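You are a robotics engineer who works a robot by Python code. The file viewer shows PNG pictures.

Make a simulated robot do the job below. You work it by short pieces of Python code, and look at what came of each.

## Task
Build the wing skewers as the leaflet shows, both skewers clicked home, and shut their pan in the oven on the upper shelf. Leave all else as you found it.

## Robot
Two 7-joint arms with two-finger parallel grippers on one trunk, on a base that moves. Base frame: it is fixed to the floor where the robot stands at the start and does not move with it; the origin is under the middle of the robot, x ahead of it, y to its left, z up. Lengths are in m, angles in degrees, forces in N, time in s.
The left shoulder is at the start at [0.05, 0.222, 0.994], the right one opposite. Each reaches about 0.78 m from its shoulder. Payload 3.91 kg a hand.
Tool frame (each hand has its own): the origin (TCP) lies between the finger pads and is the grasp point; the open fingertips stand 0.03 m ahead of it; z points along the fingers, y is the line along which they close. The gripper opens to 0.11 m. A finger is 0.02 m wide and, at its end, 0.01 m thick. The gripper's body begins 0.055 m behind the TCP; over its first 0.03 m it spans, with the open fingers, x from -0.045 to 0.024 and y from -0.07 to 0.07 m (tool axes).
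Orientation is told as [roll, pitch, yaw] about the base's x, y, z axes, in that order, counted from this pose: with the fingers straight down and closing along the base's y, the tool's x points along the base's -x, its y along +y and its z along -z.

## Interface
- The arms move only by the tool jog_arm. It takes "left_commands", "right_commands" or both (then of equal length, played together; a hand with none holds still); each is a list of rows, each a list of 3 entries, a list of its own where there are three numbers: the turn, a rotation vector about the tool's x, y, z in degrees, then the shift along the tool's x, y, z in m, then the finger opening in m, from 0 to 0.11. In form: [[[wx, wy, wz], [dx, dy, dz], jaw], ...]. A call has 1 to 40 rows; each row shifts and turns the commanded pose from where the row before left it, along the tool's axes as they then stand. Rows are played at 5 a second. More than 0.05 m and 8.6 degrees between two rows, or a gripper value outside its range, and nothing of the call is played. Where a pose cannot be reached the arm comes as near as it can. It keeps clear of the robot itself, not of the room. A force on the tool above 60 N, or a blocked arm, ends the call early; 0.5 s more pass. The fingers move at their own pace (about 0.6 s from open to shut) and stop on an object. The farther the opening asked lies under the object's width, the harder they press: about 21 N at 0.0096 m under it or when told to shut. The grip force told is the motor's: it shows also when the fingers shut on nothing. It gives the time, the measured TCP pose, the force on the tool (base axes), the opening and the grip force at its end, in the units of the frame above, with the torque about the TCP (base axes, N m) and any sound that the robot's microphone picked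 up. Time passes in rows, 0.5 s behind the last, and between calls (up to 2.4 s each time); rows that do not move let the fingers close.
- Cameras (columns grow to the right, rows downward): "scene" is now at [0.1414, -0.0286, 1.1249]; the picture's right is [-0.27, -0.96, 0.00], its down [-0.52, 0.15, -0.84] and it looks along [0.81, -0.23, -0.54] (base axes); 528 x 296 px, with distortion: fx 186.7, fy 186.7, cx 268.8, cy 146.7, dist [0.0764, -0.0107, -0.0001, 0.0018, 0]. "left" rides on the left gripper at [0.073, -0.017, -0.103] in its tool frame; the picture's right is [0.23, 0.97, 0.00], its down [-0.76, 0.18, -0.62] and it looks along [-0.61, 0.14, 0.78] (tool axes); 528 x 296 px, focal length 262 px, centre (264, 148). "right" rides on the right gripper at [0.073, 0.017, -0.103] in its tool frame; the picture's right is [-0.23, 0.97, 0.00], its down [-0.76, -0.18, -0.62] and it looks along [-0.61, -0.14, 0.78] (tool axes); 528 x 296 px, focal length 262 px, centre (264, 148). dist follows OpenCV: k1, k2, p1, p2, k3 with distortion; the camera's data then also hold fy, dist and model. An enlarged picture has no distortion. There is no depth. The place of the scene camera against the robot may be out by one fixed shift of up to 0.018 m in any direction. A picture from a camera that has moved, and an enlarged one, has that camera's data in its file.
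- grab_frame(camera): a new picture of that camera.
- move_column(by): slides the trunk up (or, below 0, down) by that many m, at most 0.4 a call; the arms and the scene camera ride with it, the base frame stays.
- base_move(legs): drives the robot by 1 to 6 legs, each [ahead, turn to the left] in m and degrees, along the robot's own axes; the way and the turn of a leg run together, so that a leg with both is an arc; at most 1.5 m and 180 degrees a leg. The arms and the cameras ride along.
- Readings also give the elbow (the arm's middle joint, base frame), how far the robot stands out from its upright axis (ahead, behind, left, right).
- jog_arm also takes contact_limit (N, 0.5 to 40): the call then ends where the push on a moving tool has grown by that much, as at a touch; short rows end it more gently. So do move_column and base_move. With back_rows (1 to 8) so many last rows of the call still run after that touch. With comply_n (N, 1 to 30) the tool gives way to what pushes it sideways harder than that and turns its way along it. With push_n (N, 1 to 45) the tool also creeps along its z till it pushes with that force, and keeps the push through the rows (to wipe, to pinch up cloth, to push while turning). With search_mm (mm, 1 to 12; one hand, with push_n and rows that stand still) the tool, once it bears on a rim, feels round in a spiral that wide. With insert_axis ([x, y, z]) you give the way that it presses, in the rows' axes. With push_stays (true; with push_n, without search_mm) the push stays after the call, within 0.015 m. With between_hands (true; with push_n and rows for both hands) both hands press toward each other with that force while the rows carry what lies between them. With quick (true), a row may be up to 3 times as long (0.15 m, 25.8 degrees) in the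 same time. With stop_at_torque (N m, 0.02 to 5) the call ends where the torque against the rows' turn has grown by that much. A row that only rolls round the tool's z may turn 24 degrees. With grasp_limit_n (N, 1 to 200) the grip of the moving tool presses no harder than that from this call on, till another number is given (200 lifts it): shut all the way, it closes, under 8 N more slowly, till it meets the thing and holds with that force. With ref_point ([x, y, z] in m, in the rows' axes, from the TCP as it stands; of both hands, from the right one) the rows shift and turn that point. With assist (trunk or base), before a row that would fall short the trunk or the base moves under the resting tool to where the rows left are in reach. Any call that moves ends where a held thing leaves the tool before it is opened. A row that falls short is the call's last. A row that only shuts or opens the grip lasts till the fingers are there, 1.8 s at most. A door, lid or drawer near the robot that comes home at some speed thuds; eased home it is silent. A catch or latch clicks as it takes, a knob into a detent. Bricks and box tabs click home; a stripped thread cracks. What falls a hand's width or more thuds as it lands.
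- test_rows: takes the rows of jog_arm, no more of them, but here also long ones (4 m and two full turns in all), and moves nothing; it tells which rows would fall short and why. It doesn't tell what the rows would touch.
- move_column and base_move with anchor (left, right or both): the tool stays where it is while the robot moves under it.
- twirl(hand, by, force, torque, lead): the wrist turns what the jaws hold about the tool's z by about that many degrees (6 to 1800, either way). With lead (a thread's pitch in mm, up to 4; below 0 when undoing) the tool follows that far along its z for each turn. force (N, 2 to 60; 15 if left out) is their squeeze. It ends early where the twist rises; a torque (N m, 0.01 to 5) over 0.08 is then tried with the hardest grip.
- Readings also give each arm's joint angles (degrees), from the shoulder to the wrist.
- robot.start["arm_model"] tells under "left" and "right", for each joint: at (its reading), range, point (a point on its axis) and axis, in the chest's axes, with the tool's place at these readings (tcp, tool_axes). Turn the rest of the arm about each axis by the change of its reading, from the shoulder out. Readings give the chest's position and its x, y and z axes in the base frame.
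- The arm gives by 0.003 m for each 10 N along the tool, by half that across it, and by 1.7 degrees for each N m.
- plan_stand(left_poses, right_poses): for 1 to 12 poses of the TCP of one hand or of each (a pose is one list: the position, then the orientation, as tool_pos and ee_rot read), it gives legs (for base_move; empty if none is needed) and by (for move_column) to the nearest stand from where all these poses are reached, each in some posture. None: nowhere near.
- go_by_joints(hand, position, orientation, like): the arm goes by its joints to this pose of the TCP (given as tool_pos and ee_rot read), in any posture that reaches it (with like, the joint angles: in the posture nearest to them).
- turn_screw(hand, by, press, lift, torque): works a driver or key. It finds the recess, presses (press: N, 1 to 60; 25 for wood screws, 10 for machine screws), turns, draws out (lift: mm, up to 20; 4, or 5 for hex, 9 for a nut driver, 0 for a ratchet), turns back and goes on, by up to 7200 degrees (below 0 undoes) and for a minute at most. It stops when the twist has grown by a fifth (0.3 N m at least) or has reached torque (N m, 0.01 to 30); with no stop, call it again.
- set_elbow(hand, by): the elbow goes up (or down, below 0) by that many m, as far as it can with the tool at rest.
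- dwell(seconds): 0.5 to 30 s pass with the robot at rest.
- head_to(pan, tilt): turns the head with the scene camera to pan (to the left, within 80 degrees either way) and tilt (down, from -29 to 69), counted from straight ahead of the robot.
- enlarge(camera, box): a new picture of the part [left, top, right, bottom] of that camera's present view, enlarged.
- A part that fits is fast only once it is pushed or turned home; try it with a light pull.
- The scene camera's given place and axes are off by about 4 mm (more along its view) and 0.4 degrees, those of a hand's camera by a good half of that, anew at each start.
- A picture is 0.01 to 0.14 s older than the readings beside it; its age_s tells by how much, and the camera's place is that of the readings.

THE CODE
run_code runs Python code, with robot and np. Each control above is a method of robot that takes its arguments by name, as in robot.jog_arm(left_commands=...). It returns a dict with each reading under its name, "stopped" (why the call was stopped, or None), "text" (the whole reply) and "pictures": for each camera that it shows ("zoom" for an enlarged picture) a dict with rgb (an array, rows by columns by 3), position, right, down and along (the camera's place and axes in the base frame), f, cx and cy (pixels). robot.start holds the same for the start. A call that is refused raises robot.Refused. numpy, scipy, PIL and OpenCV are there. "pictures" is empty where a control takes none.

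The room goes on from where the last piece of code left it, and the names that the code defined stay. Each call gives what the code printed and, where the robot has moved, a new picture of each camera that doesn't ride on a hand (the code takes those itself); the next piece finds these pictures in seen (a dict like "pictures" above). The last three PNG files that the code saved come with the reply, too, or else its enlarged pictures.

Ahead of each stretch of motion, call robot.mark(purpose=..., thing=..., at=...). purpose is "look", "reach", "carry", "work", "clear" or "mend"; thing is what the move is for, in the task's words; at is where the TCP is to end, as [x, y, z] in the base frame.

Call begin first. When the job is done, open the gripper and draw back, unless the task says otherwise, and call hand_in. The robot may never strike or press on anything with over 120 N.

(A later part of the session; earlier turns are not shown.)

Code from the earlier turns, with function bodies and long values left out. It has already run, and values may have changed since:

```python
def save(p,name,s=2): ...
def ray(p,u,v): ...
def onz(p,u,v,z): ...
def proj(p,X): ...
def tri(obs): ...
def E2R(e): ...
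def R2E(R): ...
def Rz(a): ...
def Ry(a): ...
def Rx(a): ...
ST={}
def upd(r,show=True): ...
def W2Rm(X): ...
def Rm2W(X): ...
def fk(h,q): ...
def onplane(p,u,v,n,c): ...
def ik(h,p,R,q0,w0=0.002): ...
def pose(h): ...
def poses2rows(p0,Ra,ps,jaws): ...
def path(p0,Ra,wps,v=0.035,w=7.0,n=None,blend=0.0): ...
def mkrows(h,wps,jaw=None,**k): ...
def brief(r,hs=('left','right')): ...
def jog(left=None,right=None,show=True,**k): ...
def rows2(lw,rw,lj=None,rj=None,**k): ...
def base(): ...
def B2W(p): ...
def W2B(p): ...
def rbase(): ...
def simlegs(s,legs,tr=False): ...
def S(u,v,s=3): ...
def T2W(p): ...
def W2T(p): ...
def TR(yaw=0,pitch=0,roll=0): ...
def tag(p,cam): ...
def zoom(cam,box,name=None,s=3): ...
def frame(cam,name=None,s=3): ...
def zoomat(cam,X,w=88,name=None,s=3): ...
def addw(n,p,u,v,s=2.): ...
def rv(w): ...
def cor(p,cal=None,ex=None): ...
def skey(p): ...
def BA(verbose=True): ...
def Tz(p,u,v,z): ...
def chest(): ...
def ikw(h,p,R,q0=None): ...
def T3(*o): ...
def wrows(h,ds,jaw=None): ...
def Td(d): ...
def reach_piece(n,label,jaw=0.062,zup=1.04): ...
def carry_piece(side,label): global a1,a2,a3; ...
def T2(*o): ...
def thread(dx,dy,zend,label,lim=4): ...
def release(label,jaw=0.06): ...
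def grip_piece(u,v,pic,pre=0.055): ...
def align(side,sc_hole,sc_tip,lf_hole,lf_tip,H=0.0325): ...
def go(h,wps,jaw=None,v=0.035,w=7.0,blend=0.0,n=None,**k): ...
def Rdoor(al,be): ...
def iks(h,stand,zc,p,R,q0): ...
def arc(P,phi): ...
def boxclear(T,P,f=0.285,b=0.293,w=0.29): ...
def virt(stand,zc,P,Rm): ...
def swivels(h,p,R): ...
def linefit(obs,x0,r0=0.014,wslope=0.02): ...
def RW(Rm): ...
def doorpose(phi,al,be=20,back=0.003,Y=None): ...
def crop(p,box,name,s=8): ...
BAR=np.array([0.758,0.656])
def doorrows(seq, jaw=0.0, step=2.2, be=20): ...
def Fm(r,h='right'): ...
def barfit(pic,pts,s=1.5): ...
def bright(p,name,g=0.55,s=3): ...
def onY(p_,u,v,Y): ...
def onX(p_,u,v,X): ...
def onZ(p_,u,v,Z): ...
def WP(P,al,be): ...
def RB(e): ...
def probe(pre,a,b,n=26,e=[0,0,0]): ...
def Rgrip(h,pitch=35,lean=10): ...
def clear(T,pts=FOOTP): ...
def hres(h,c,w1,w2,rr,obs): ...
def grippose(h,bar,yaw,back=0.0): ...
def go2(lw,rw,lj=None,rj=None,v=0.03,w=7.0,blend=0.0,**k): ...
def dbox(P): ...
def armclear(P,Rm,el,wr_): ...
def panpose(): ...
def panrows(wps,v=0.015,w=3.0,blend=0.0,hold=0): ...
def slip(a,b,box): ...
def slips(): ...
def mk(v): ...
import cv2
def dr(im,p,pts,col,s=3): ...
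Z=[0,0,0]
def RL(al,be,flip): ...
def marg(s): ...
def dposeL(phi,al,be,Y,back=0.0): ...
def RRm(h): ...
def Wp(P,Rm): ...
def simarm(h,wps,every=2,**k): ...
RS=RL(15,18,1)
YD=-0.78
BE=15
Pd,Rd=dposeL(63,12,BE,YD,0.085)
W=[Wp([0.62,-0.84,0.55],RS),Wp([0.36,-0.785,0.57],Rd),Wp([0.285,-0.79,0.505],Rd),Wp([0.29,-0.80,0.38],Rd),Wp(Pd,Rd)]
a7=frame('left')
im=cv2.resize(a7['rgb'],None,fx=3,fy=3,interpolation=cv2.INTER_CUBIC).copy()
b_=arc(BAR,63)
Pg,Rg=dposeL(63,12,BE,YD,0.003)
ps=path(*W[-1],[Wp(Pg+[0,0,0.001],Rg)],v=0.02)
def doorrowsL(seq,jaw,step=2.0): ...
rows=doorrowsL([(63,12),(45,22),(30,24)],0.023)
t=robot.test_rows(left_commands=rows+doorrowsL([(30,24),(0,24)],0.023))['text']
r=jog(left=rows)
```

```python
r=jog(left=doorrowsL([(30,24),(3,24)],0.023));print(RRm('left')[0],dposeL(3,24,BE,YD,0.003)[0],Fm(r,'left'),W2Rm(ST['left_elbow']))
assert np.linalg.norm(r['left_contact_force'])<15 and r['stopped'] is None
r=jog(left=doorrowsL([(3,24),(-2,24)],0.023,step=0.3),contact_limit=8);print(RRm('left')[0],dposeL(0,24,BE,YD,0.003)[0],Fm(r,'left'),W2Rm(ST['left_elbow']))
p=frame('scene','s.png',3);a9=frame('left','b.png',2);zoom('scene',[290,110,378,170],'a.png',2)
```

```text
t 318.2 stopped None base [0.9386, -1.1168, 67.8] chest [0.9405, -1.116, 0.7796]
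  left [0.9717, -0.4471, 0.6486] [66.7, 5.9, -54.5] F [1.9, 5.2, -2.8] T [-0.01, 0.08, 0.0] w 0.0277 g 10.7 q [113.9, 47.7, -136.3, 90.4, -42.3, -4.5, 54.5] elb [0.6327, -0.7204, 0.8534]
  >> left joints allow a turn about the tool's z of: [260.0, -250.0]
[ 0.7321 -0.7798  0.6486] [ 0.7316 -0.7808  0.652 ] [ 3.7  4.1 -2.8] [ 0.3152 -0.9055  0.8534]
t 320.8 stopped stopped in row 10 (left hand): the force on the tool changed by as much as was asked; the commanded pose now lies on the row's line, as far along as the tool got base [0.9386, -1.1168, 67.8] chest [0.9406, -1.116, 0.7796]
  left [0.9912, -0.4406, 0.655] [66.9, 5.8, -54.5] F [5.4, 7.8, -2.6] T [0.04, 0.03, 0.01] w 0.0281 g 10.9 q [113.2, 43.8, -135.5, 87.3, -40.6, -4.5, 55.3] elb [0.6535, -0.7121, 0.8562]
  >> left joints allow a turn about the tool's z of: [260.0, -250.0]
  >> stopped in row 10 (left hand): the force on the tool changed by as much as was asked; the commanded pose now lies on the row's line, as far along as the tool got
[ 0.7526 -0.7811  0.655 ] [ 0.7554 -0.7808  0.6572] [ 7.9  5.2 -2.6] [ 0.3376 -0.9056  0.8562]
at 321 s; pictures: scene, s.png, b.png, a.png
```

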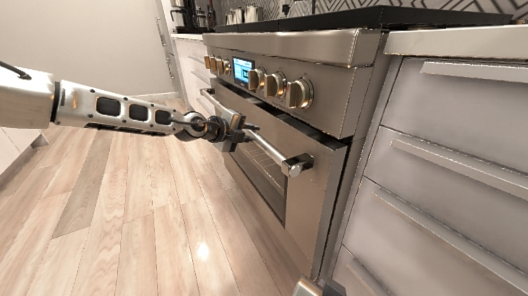

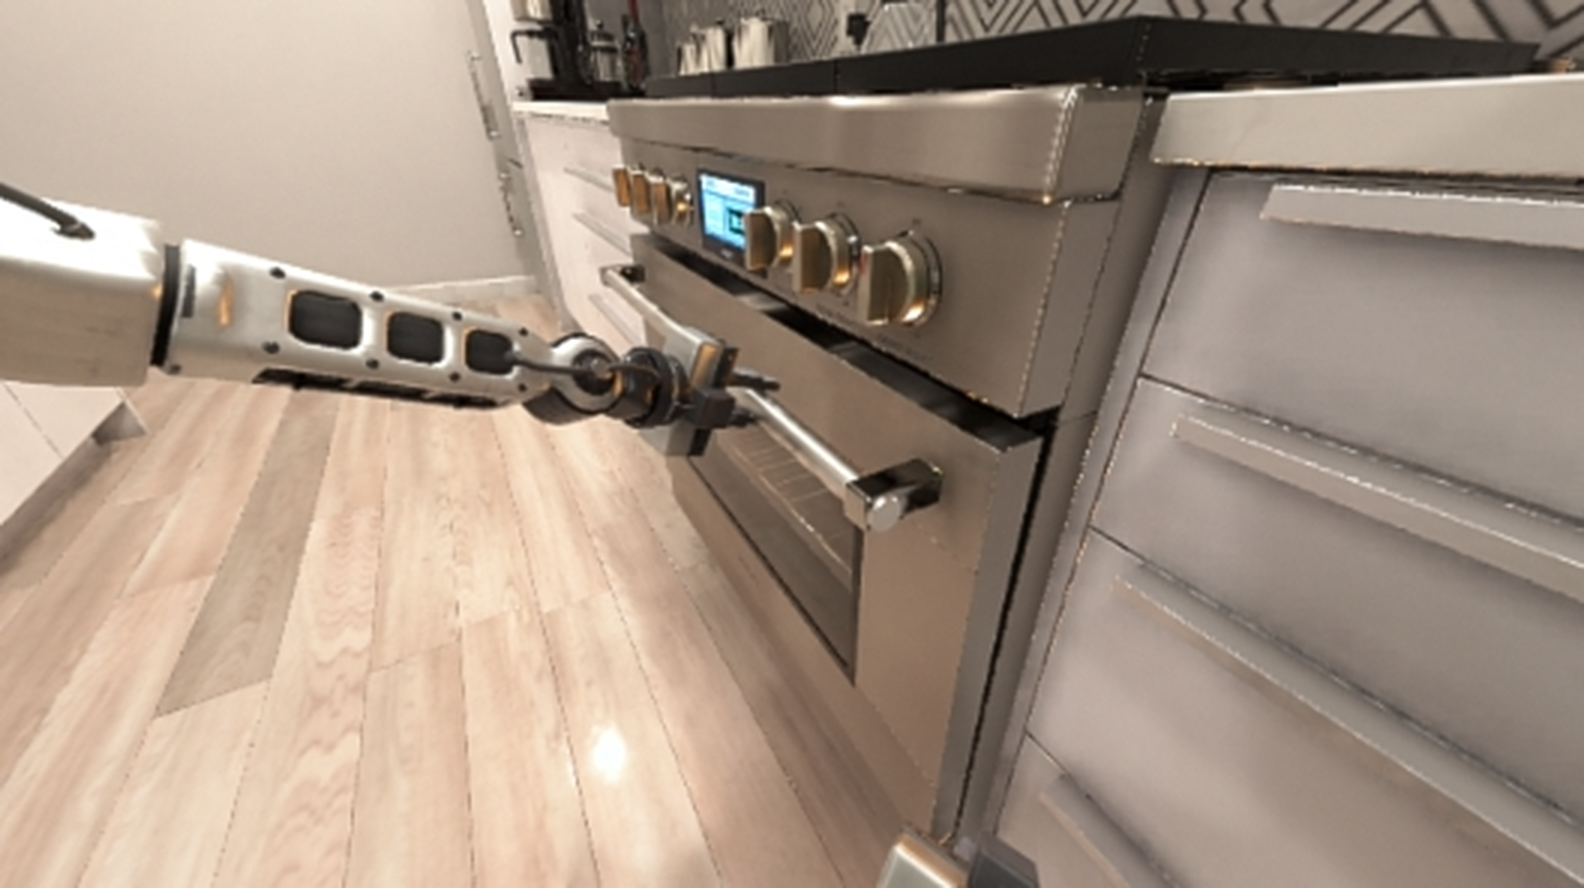

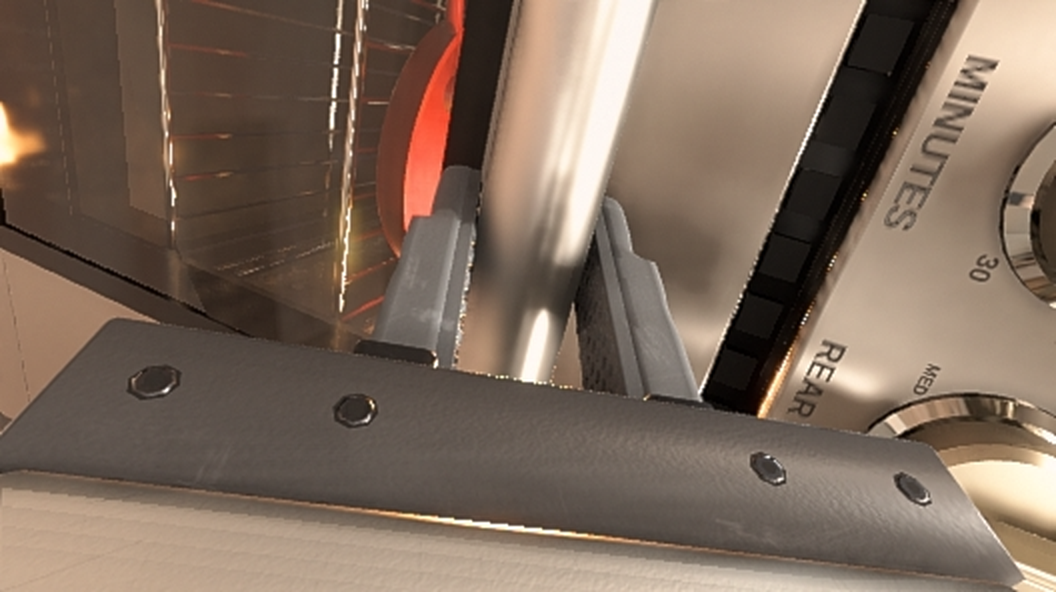

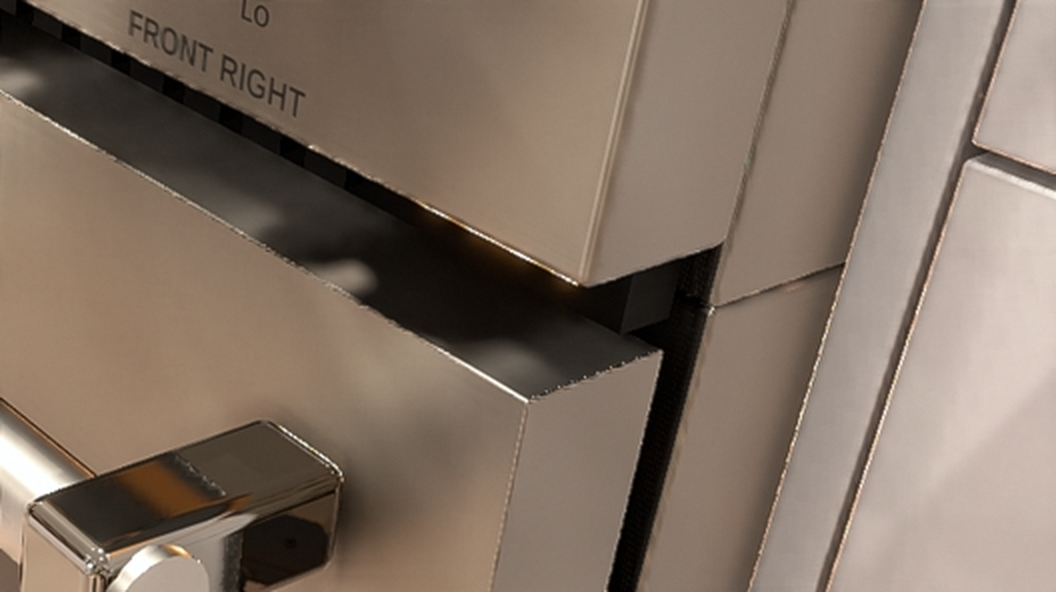

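```python
r=jog(left=wrows('left',[Rm2W(np.array([0.002,0.0003,0.0002]))]*4+[Z,Z]));print(RRm('left')[0],Fm(r,'left'))
zoom('scene',[290,110,378,170],'a.png',2)
```

```text
t 322.1 stopped None base [0.9386, -1.1169, 67.8] chest [0.9404, -1.1165, 0.7796]
  left [0.996, -0.4381, 0.6573] [66.6, 5.8, -54.4] F [1.6, -3.0, 0.7] T [-0.09, 0.07, -0.03] w 0.0281 g 10.7 q [112.8, 42.9, -135.2, 86.2, -40.2, -3.9, 55.4] elb [0.6603, -0.7134, 0.8549]
  >> left_mean force: [0.6, -1.69, 0.33]
  >> right_mean force: [-0.49, 0.13, -0.4]
  >> left joints allow a turn about the tool's z of: [260.0, -250.0]
  >> heard: click
[ 0.758  -0.7806  0.6573] [-0.1 -1.8  0.3]
at 322 s; pictures: scene, a.png
```

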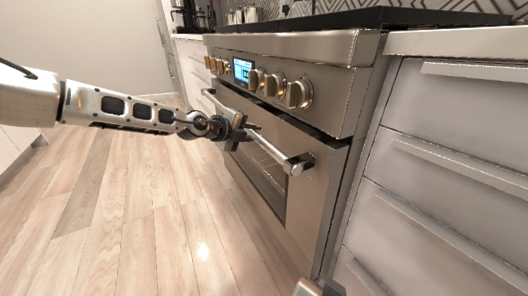

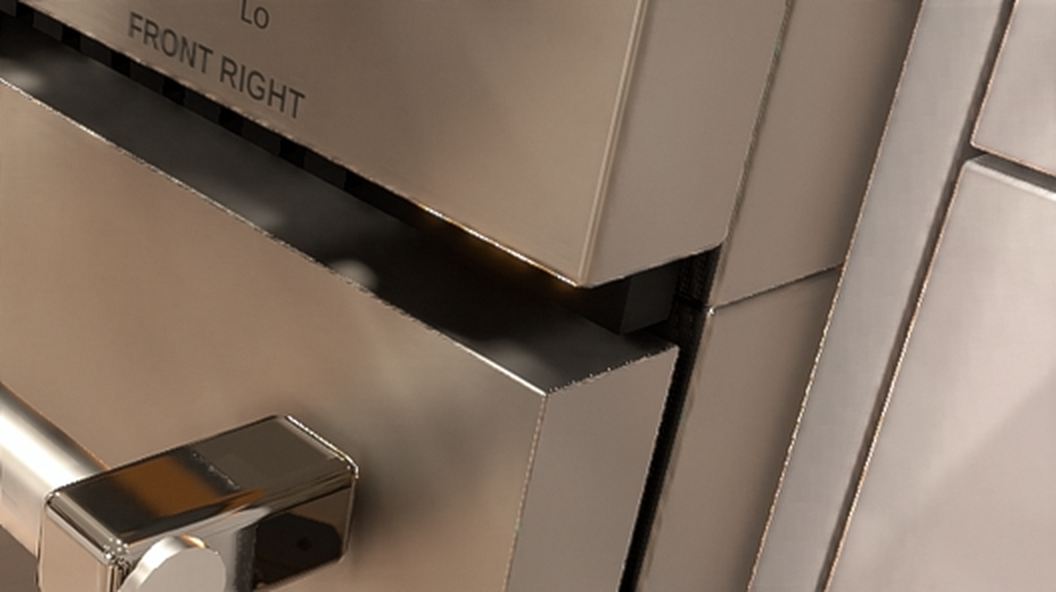

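```python
P,Rm=RRm('left');E=P-Rm[:,2]*0.11
robot.mark(purpose='clear',thing='oven door handle',at=Rm2W(E).tolist())
rows=[[Z,Z,0.06]]+mkrows('left',[Wp(E,Rm)],0.06,v=0.025)
t=robot.test_rows(left_commands=rows,right_commands=[[Z,Z,0.05]]*len(rows))['text'];print(t)
if 'every row is in reach' in t: r=jog(left=rows,right=[[Z,Z,0.05]]*len(rows))
else:
    t=robot.test_rows(left_commands=rows)['text'];assert 'every row is in reach' in t,t
    r=jog(left=rows)
assert r['stopped'] is None
a10=frame('left','b.png',3);zoom('scene',[290,110,378,170],'a.png',2)
hd=np.radians(base()[1])
robot.mark(purpose='clear',thing='oven',at=(pose('left')[0]-0.15*np.array([np.cos(hd),np.sin(hd),0])).tolist())
r=upd(robot.base_move(legs=[[-0.15,0]]),False);brief(r)
p=frame('scene','s.png',3)
```

```text
every row is in reach
t 325.2 stopped None base [0.9385, -1.1168, 67.8] chest [0.9403, -1.1164, 0.7797]
  left [0.9159, -0.4983, 0.6988] [66.9, 5.8, -54.4] F [0.2, -0.1, 0.0] T [-0.01, -0.01, 0.0] w 0.0599 g 0.1 q [133.5, 60.9, -146.6, 107.4, 39.9, -4.3, -30.0] elb [0.5655, -0.7747, 0.8737]
  right [1.1189, -0.7979, 0.4652] [6.9, -44.4, 45.6] F [-0.1, 0.0, 0.5] T [-0.01, 0.04, -0.01] w 0.0497 g 0.2 q [40.2, 19.3, -85.4, 119.9, -3.2, -108.9, 100.8] elb [1.3094, -1.012, 0.5592]
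  >> left joints allow a turn about the tool's z of: [150.0, -250.0]
  >> right joints allow a turn about the tool's z of: [0.0, -20.0]
t 327.4 stopped None base [0.886, -1.2532, 67.7] chest [0.8839, -1.2532, 0.7802]
  left [0.86, -0.6373, 0.6988] [66.7, 5.9, -54.3] F [0.0, -0.4, -0.1] T [0.01, -0.02, 0.01] w 0.0599 g 0.1 q [133.3, 60.9, -146.5, 107.5, 39.8, -4.4, -29.9] elb [0.5081, -0.9139, 0.8746]
  right [1.062, -0.9355, 0.4654] [6.9, -44.4, 45.8] F [-0.1, -0.4, 0.2] T [-0.04, 0.03, 0.02] w 0.0497 g 0.1 q [42.0, 19.4, -87.2, 119.8, -1.7, -108.9, 102.7] elb [1.2564, -1.1438, 0.5669]
at 327 s; pictures: scene, b.png, a.png, s.png
```

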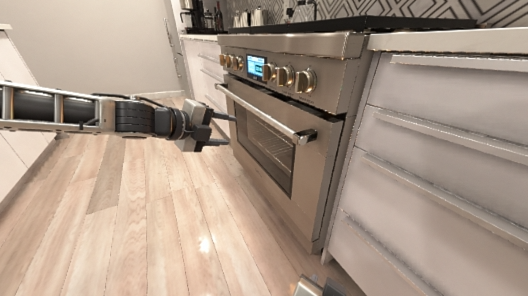

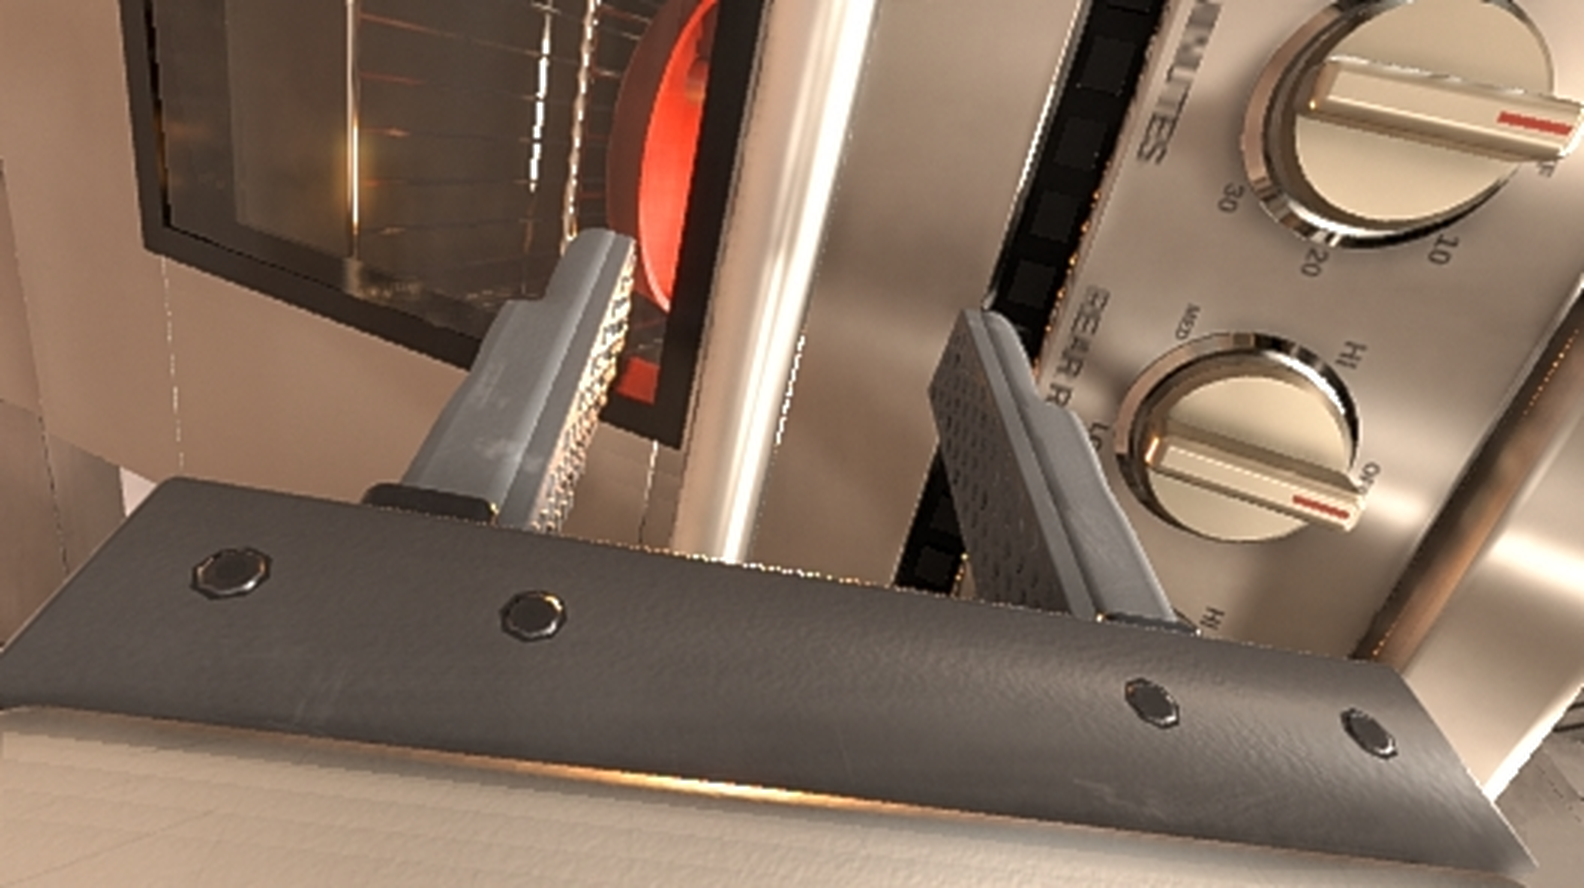

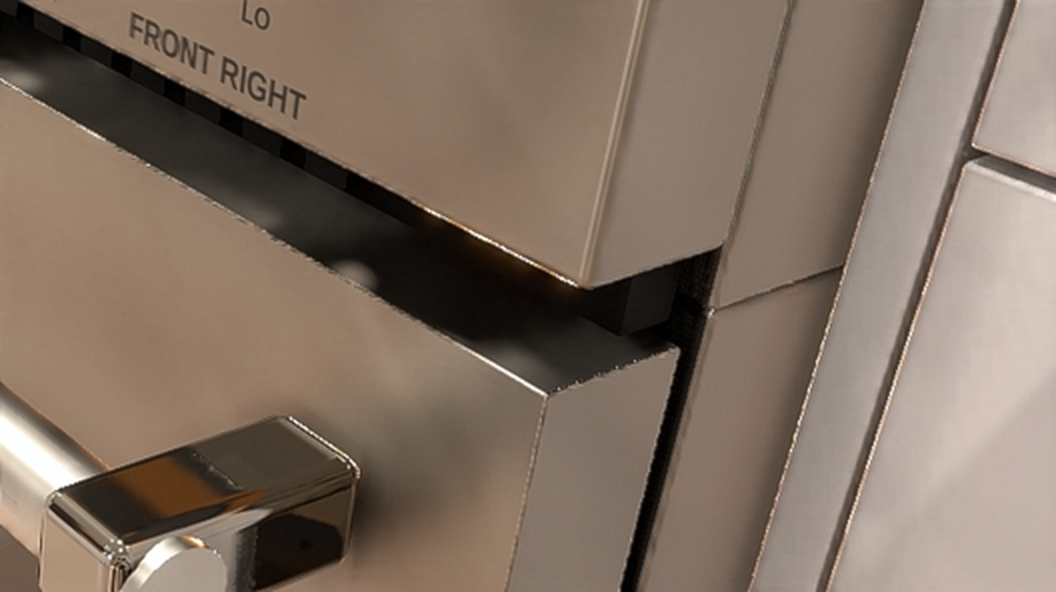

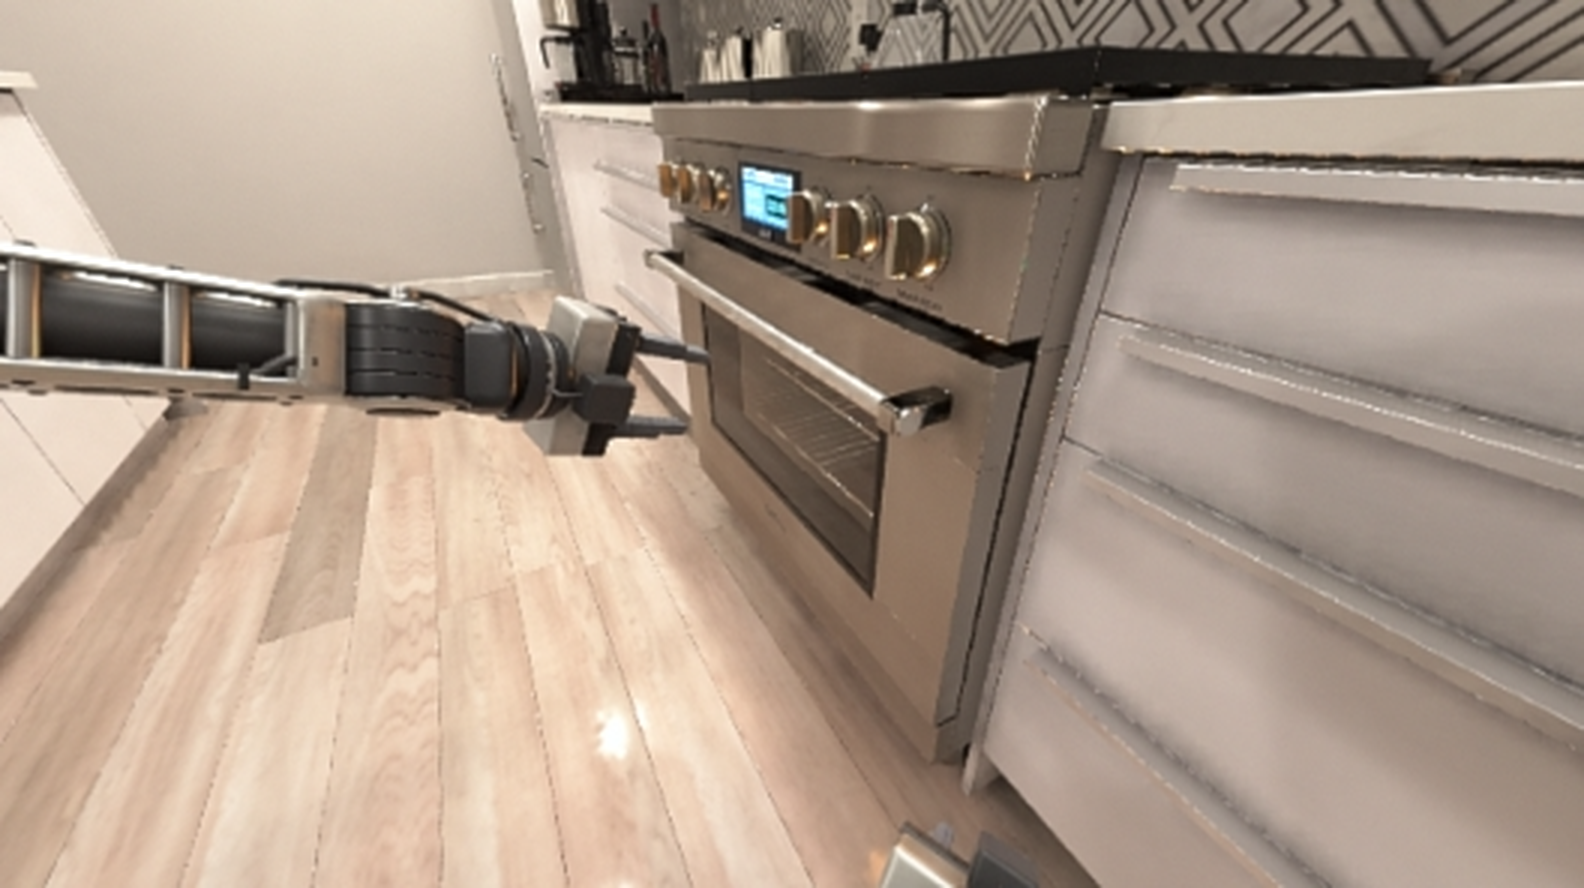

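```python
z=zoom('scene',[205,40,365,130]);im=cv2.resize(z['rgb'],None,fx=3,fy=3,interpolation=cv2.INTER_CUBIC).copy()
dr(im,cor(z),[(BAR[0],y,BAR[1]) for y in(-1.02,-0.2)],(0,255,0));save(im,'a.png',1)
a11=frame('left','b.png',2);print(W2Rm(ST['right_elbow']),W2B(np.array(ST['right_elbow'])))
```

```text
[ 0.7338 -1.5325  0.5669] [ 0.2418 -0.3012  0.5669]
at 327 s; pictures: a.png, b.png
```

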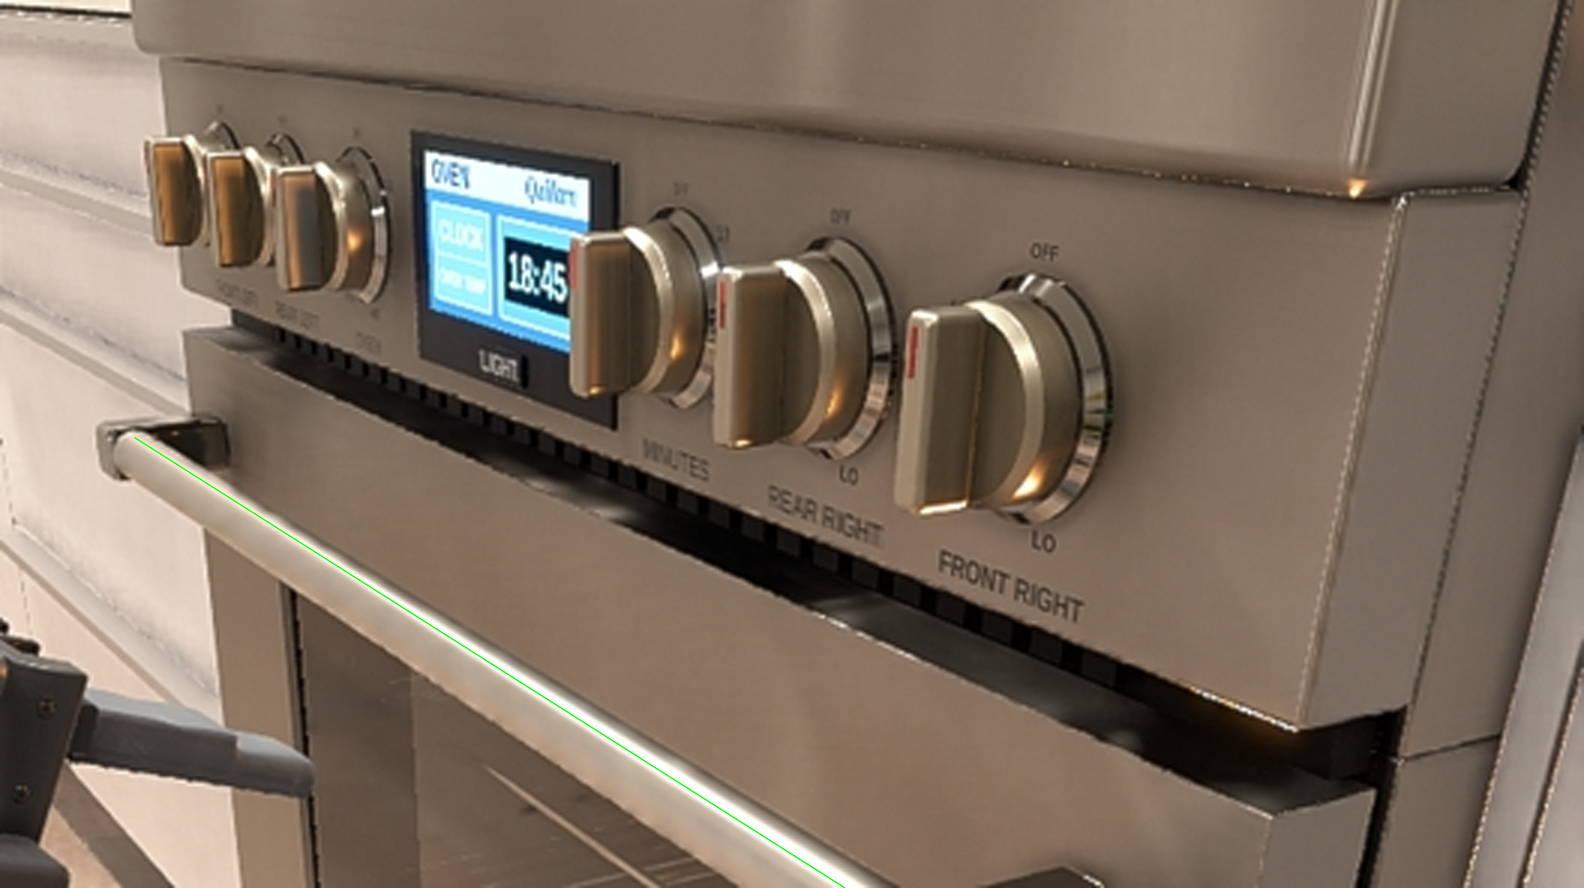

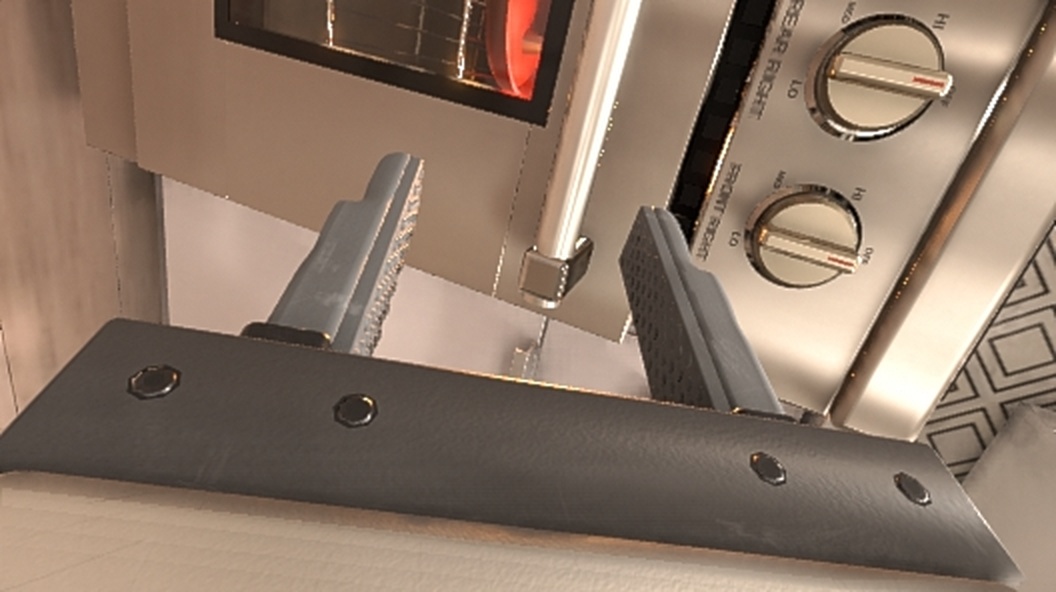

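Request:
hand_in()

```text
Handed in.
```

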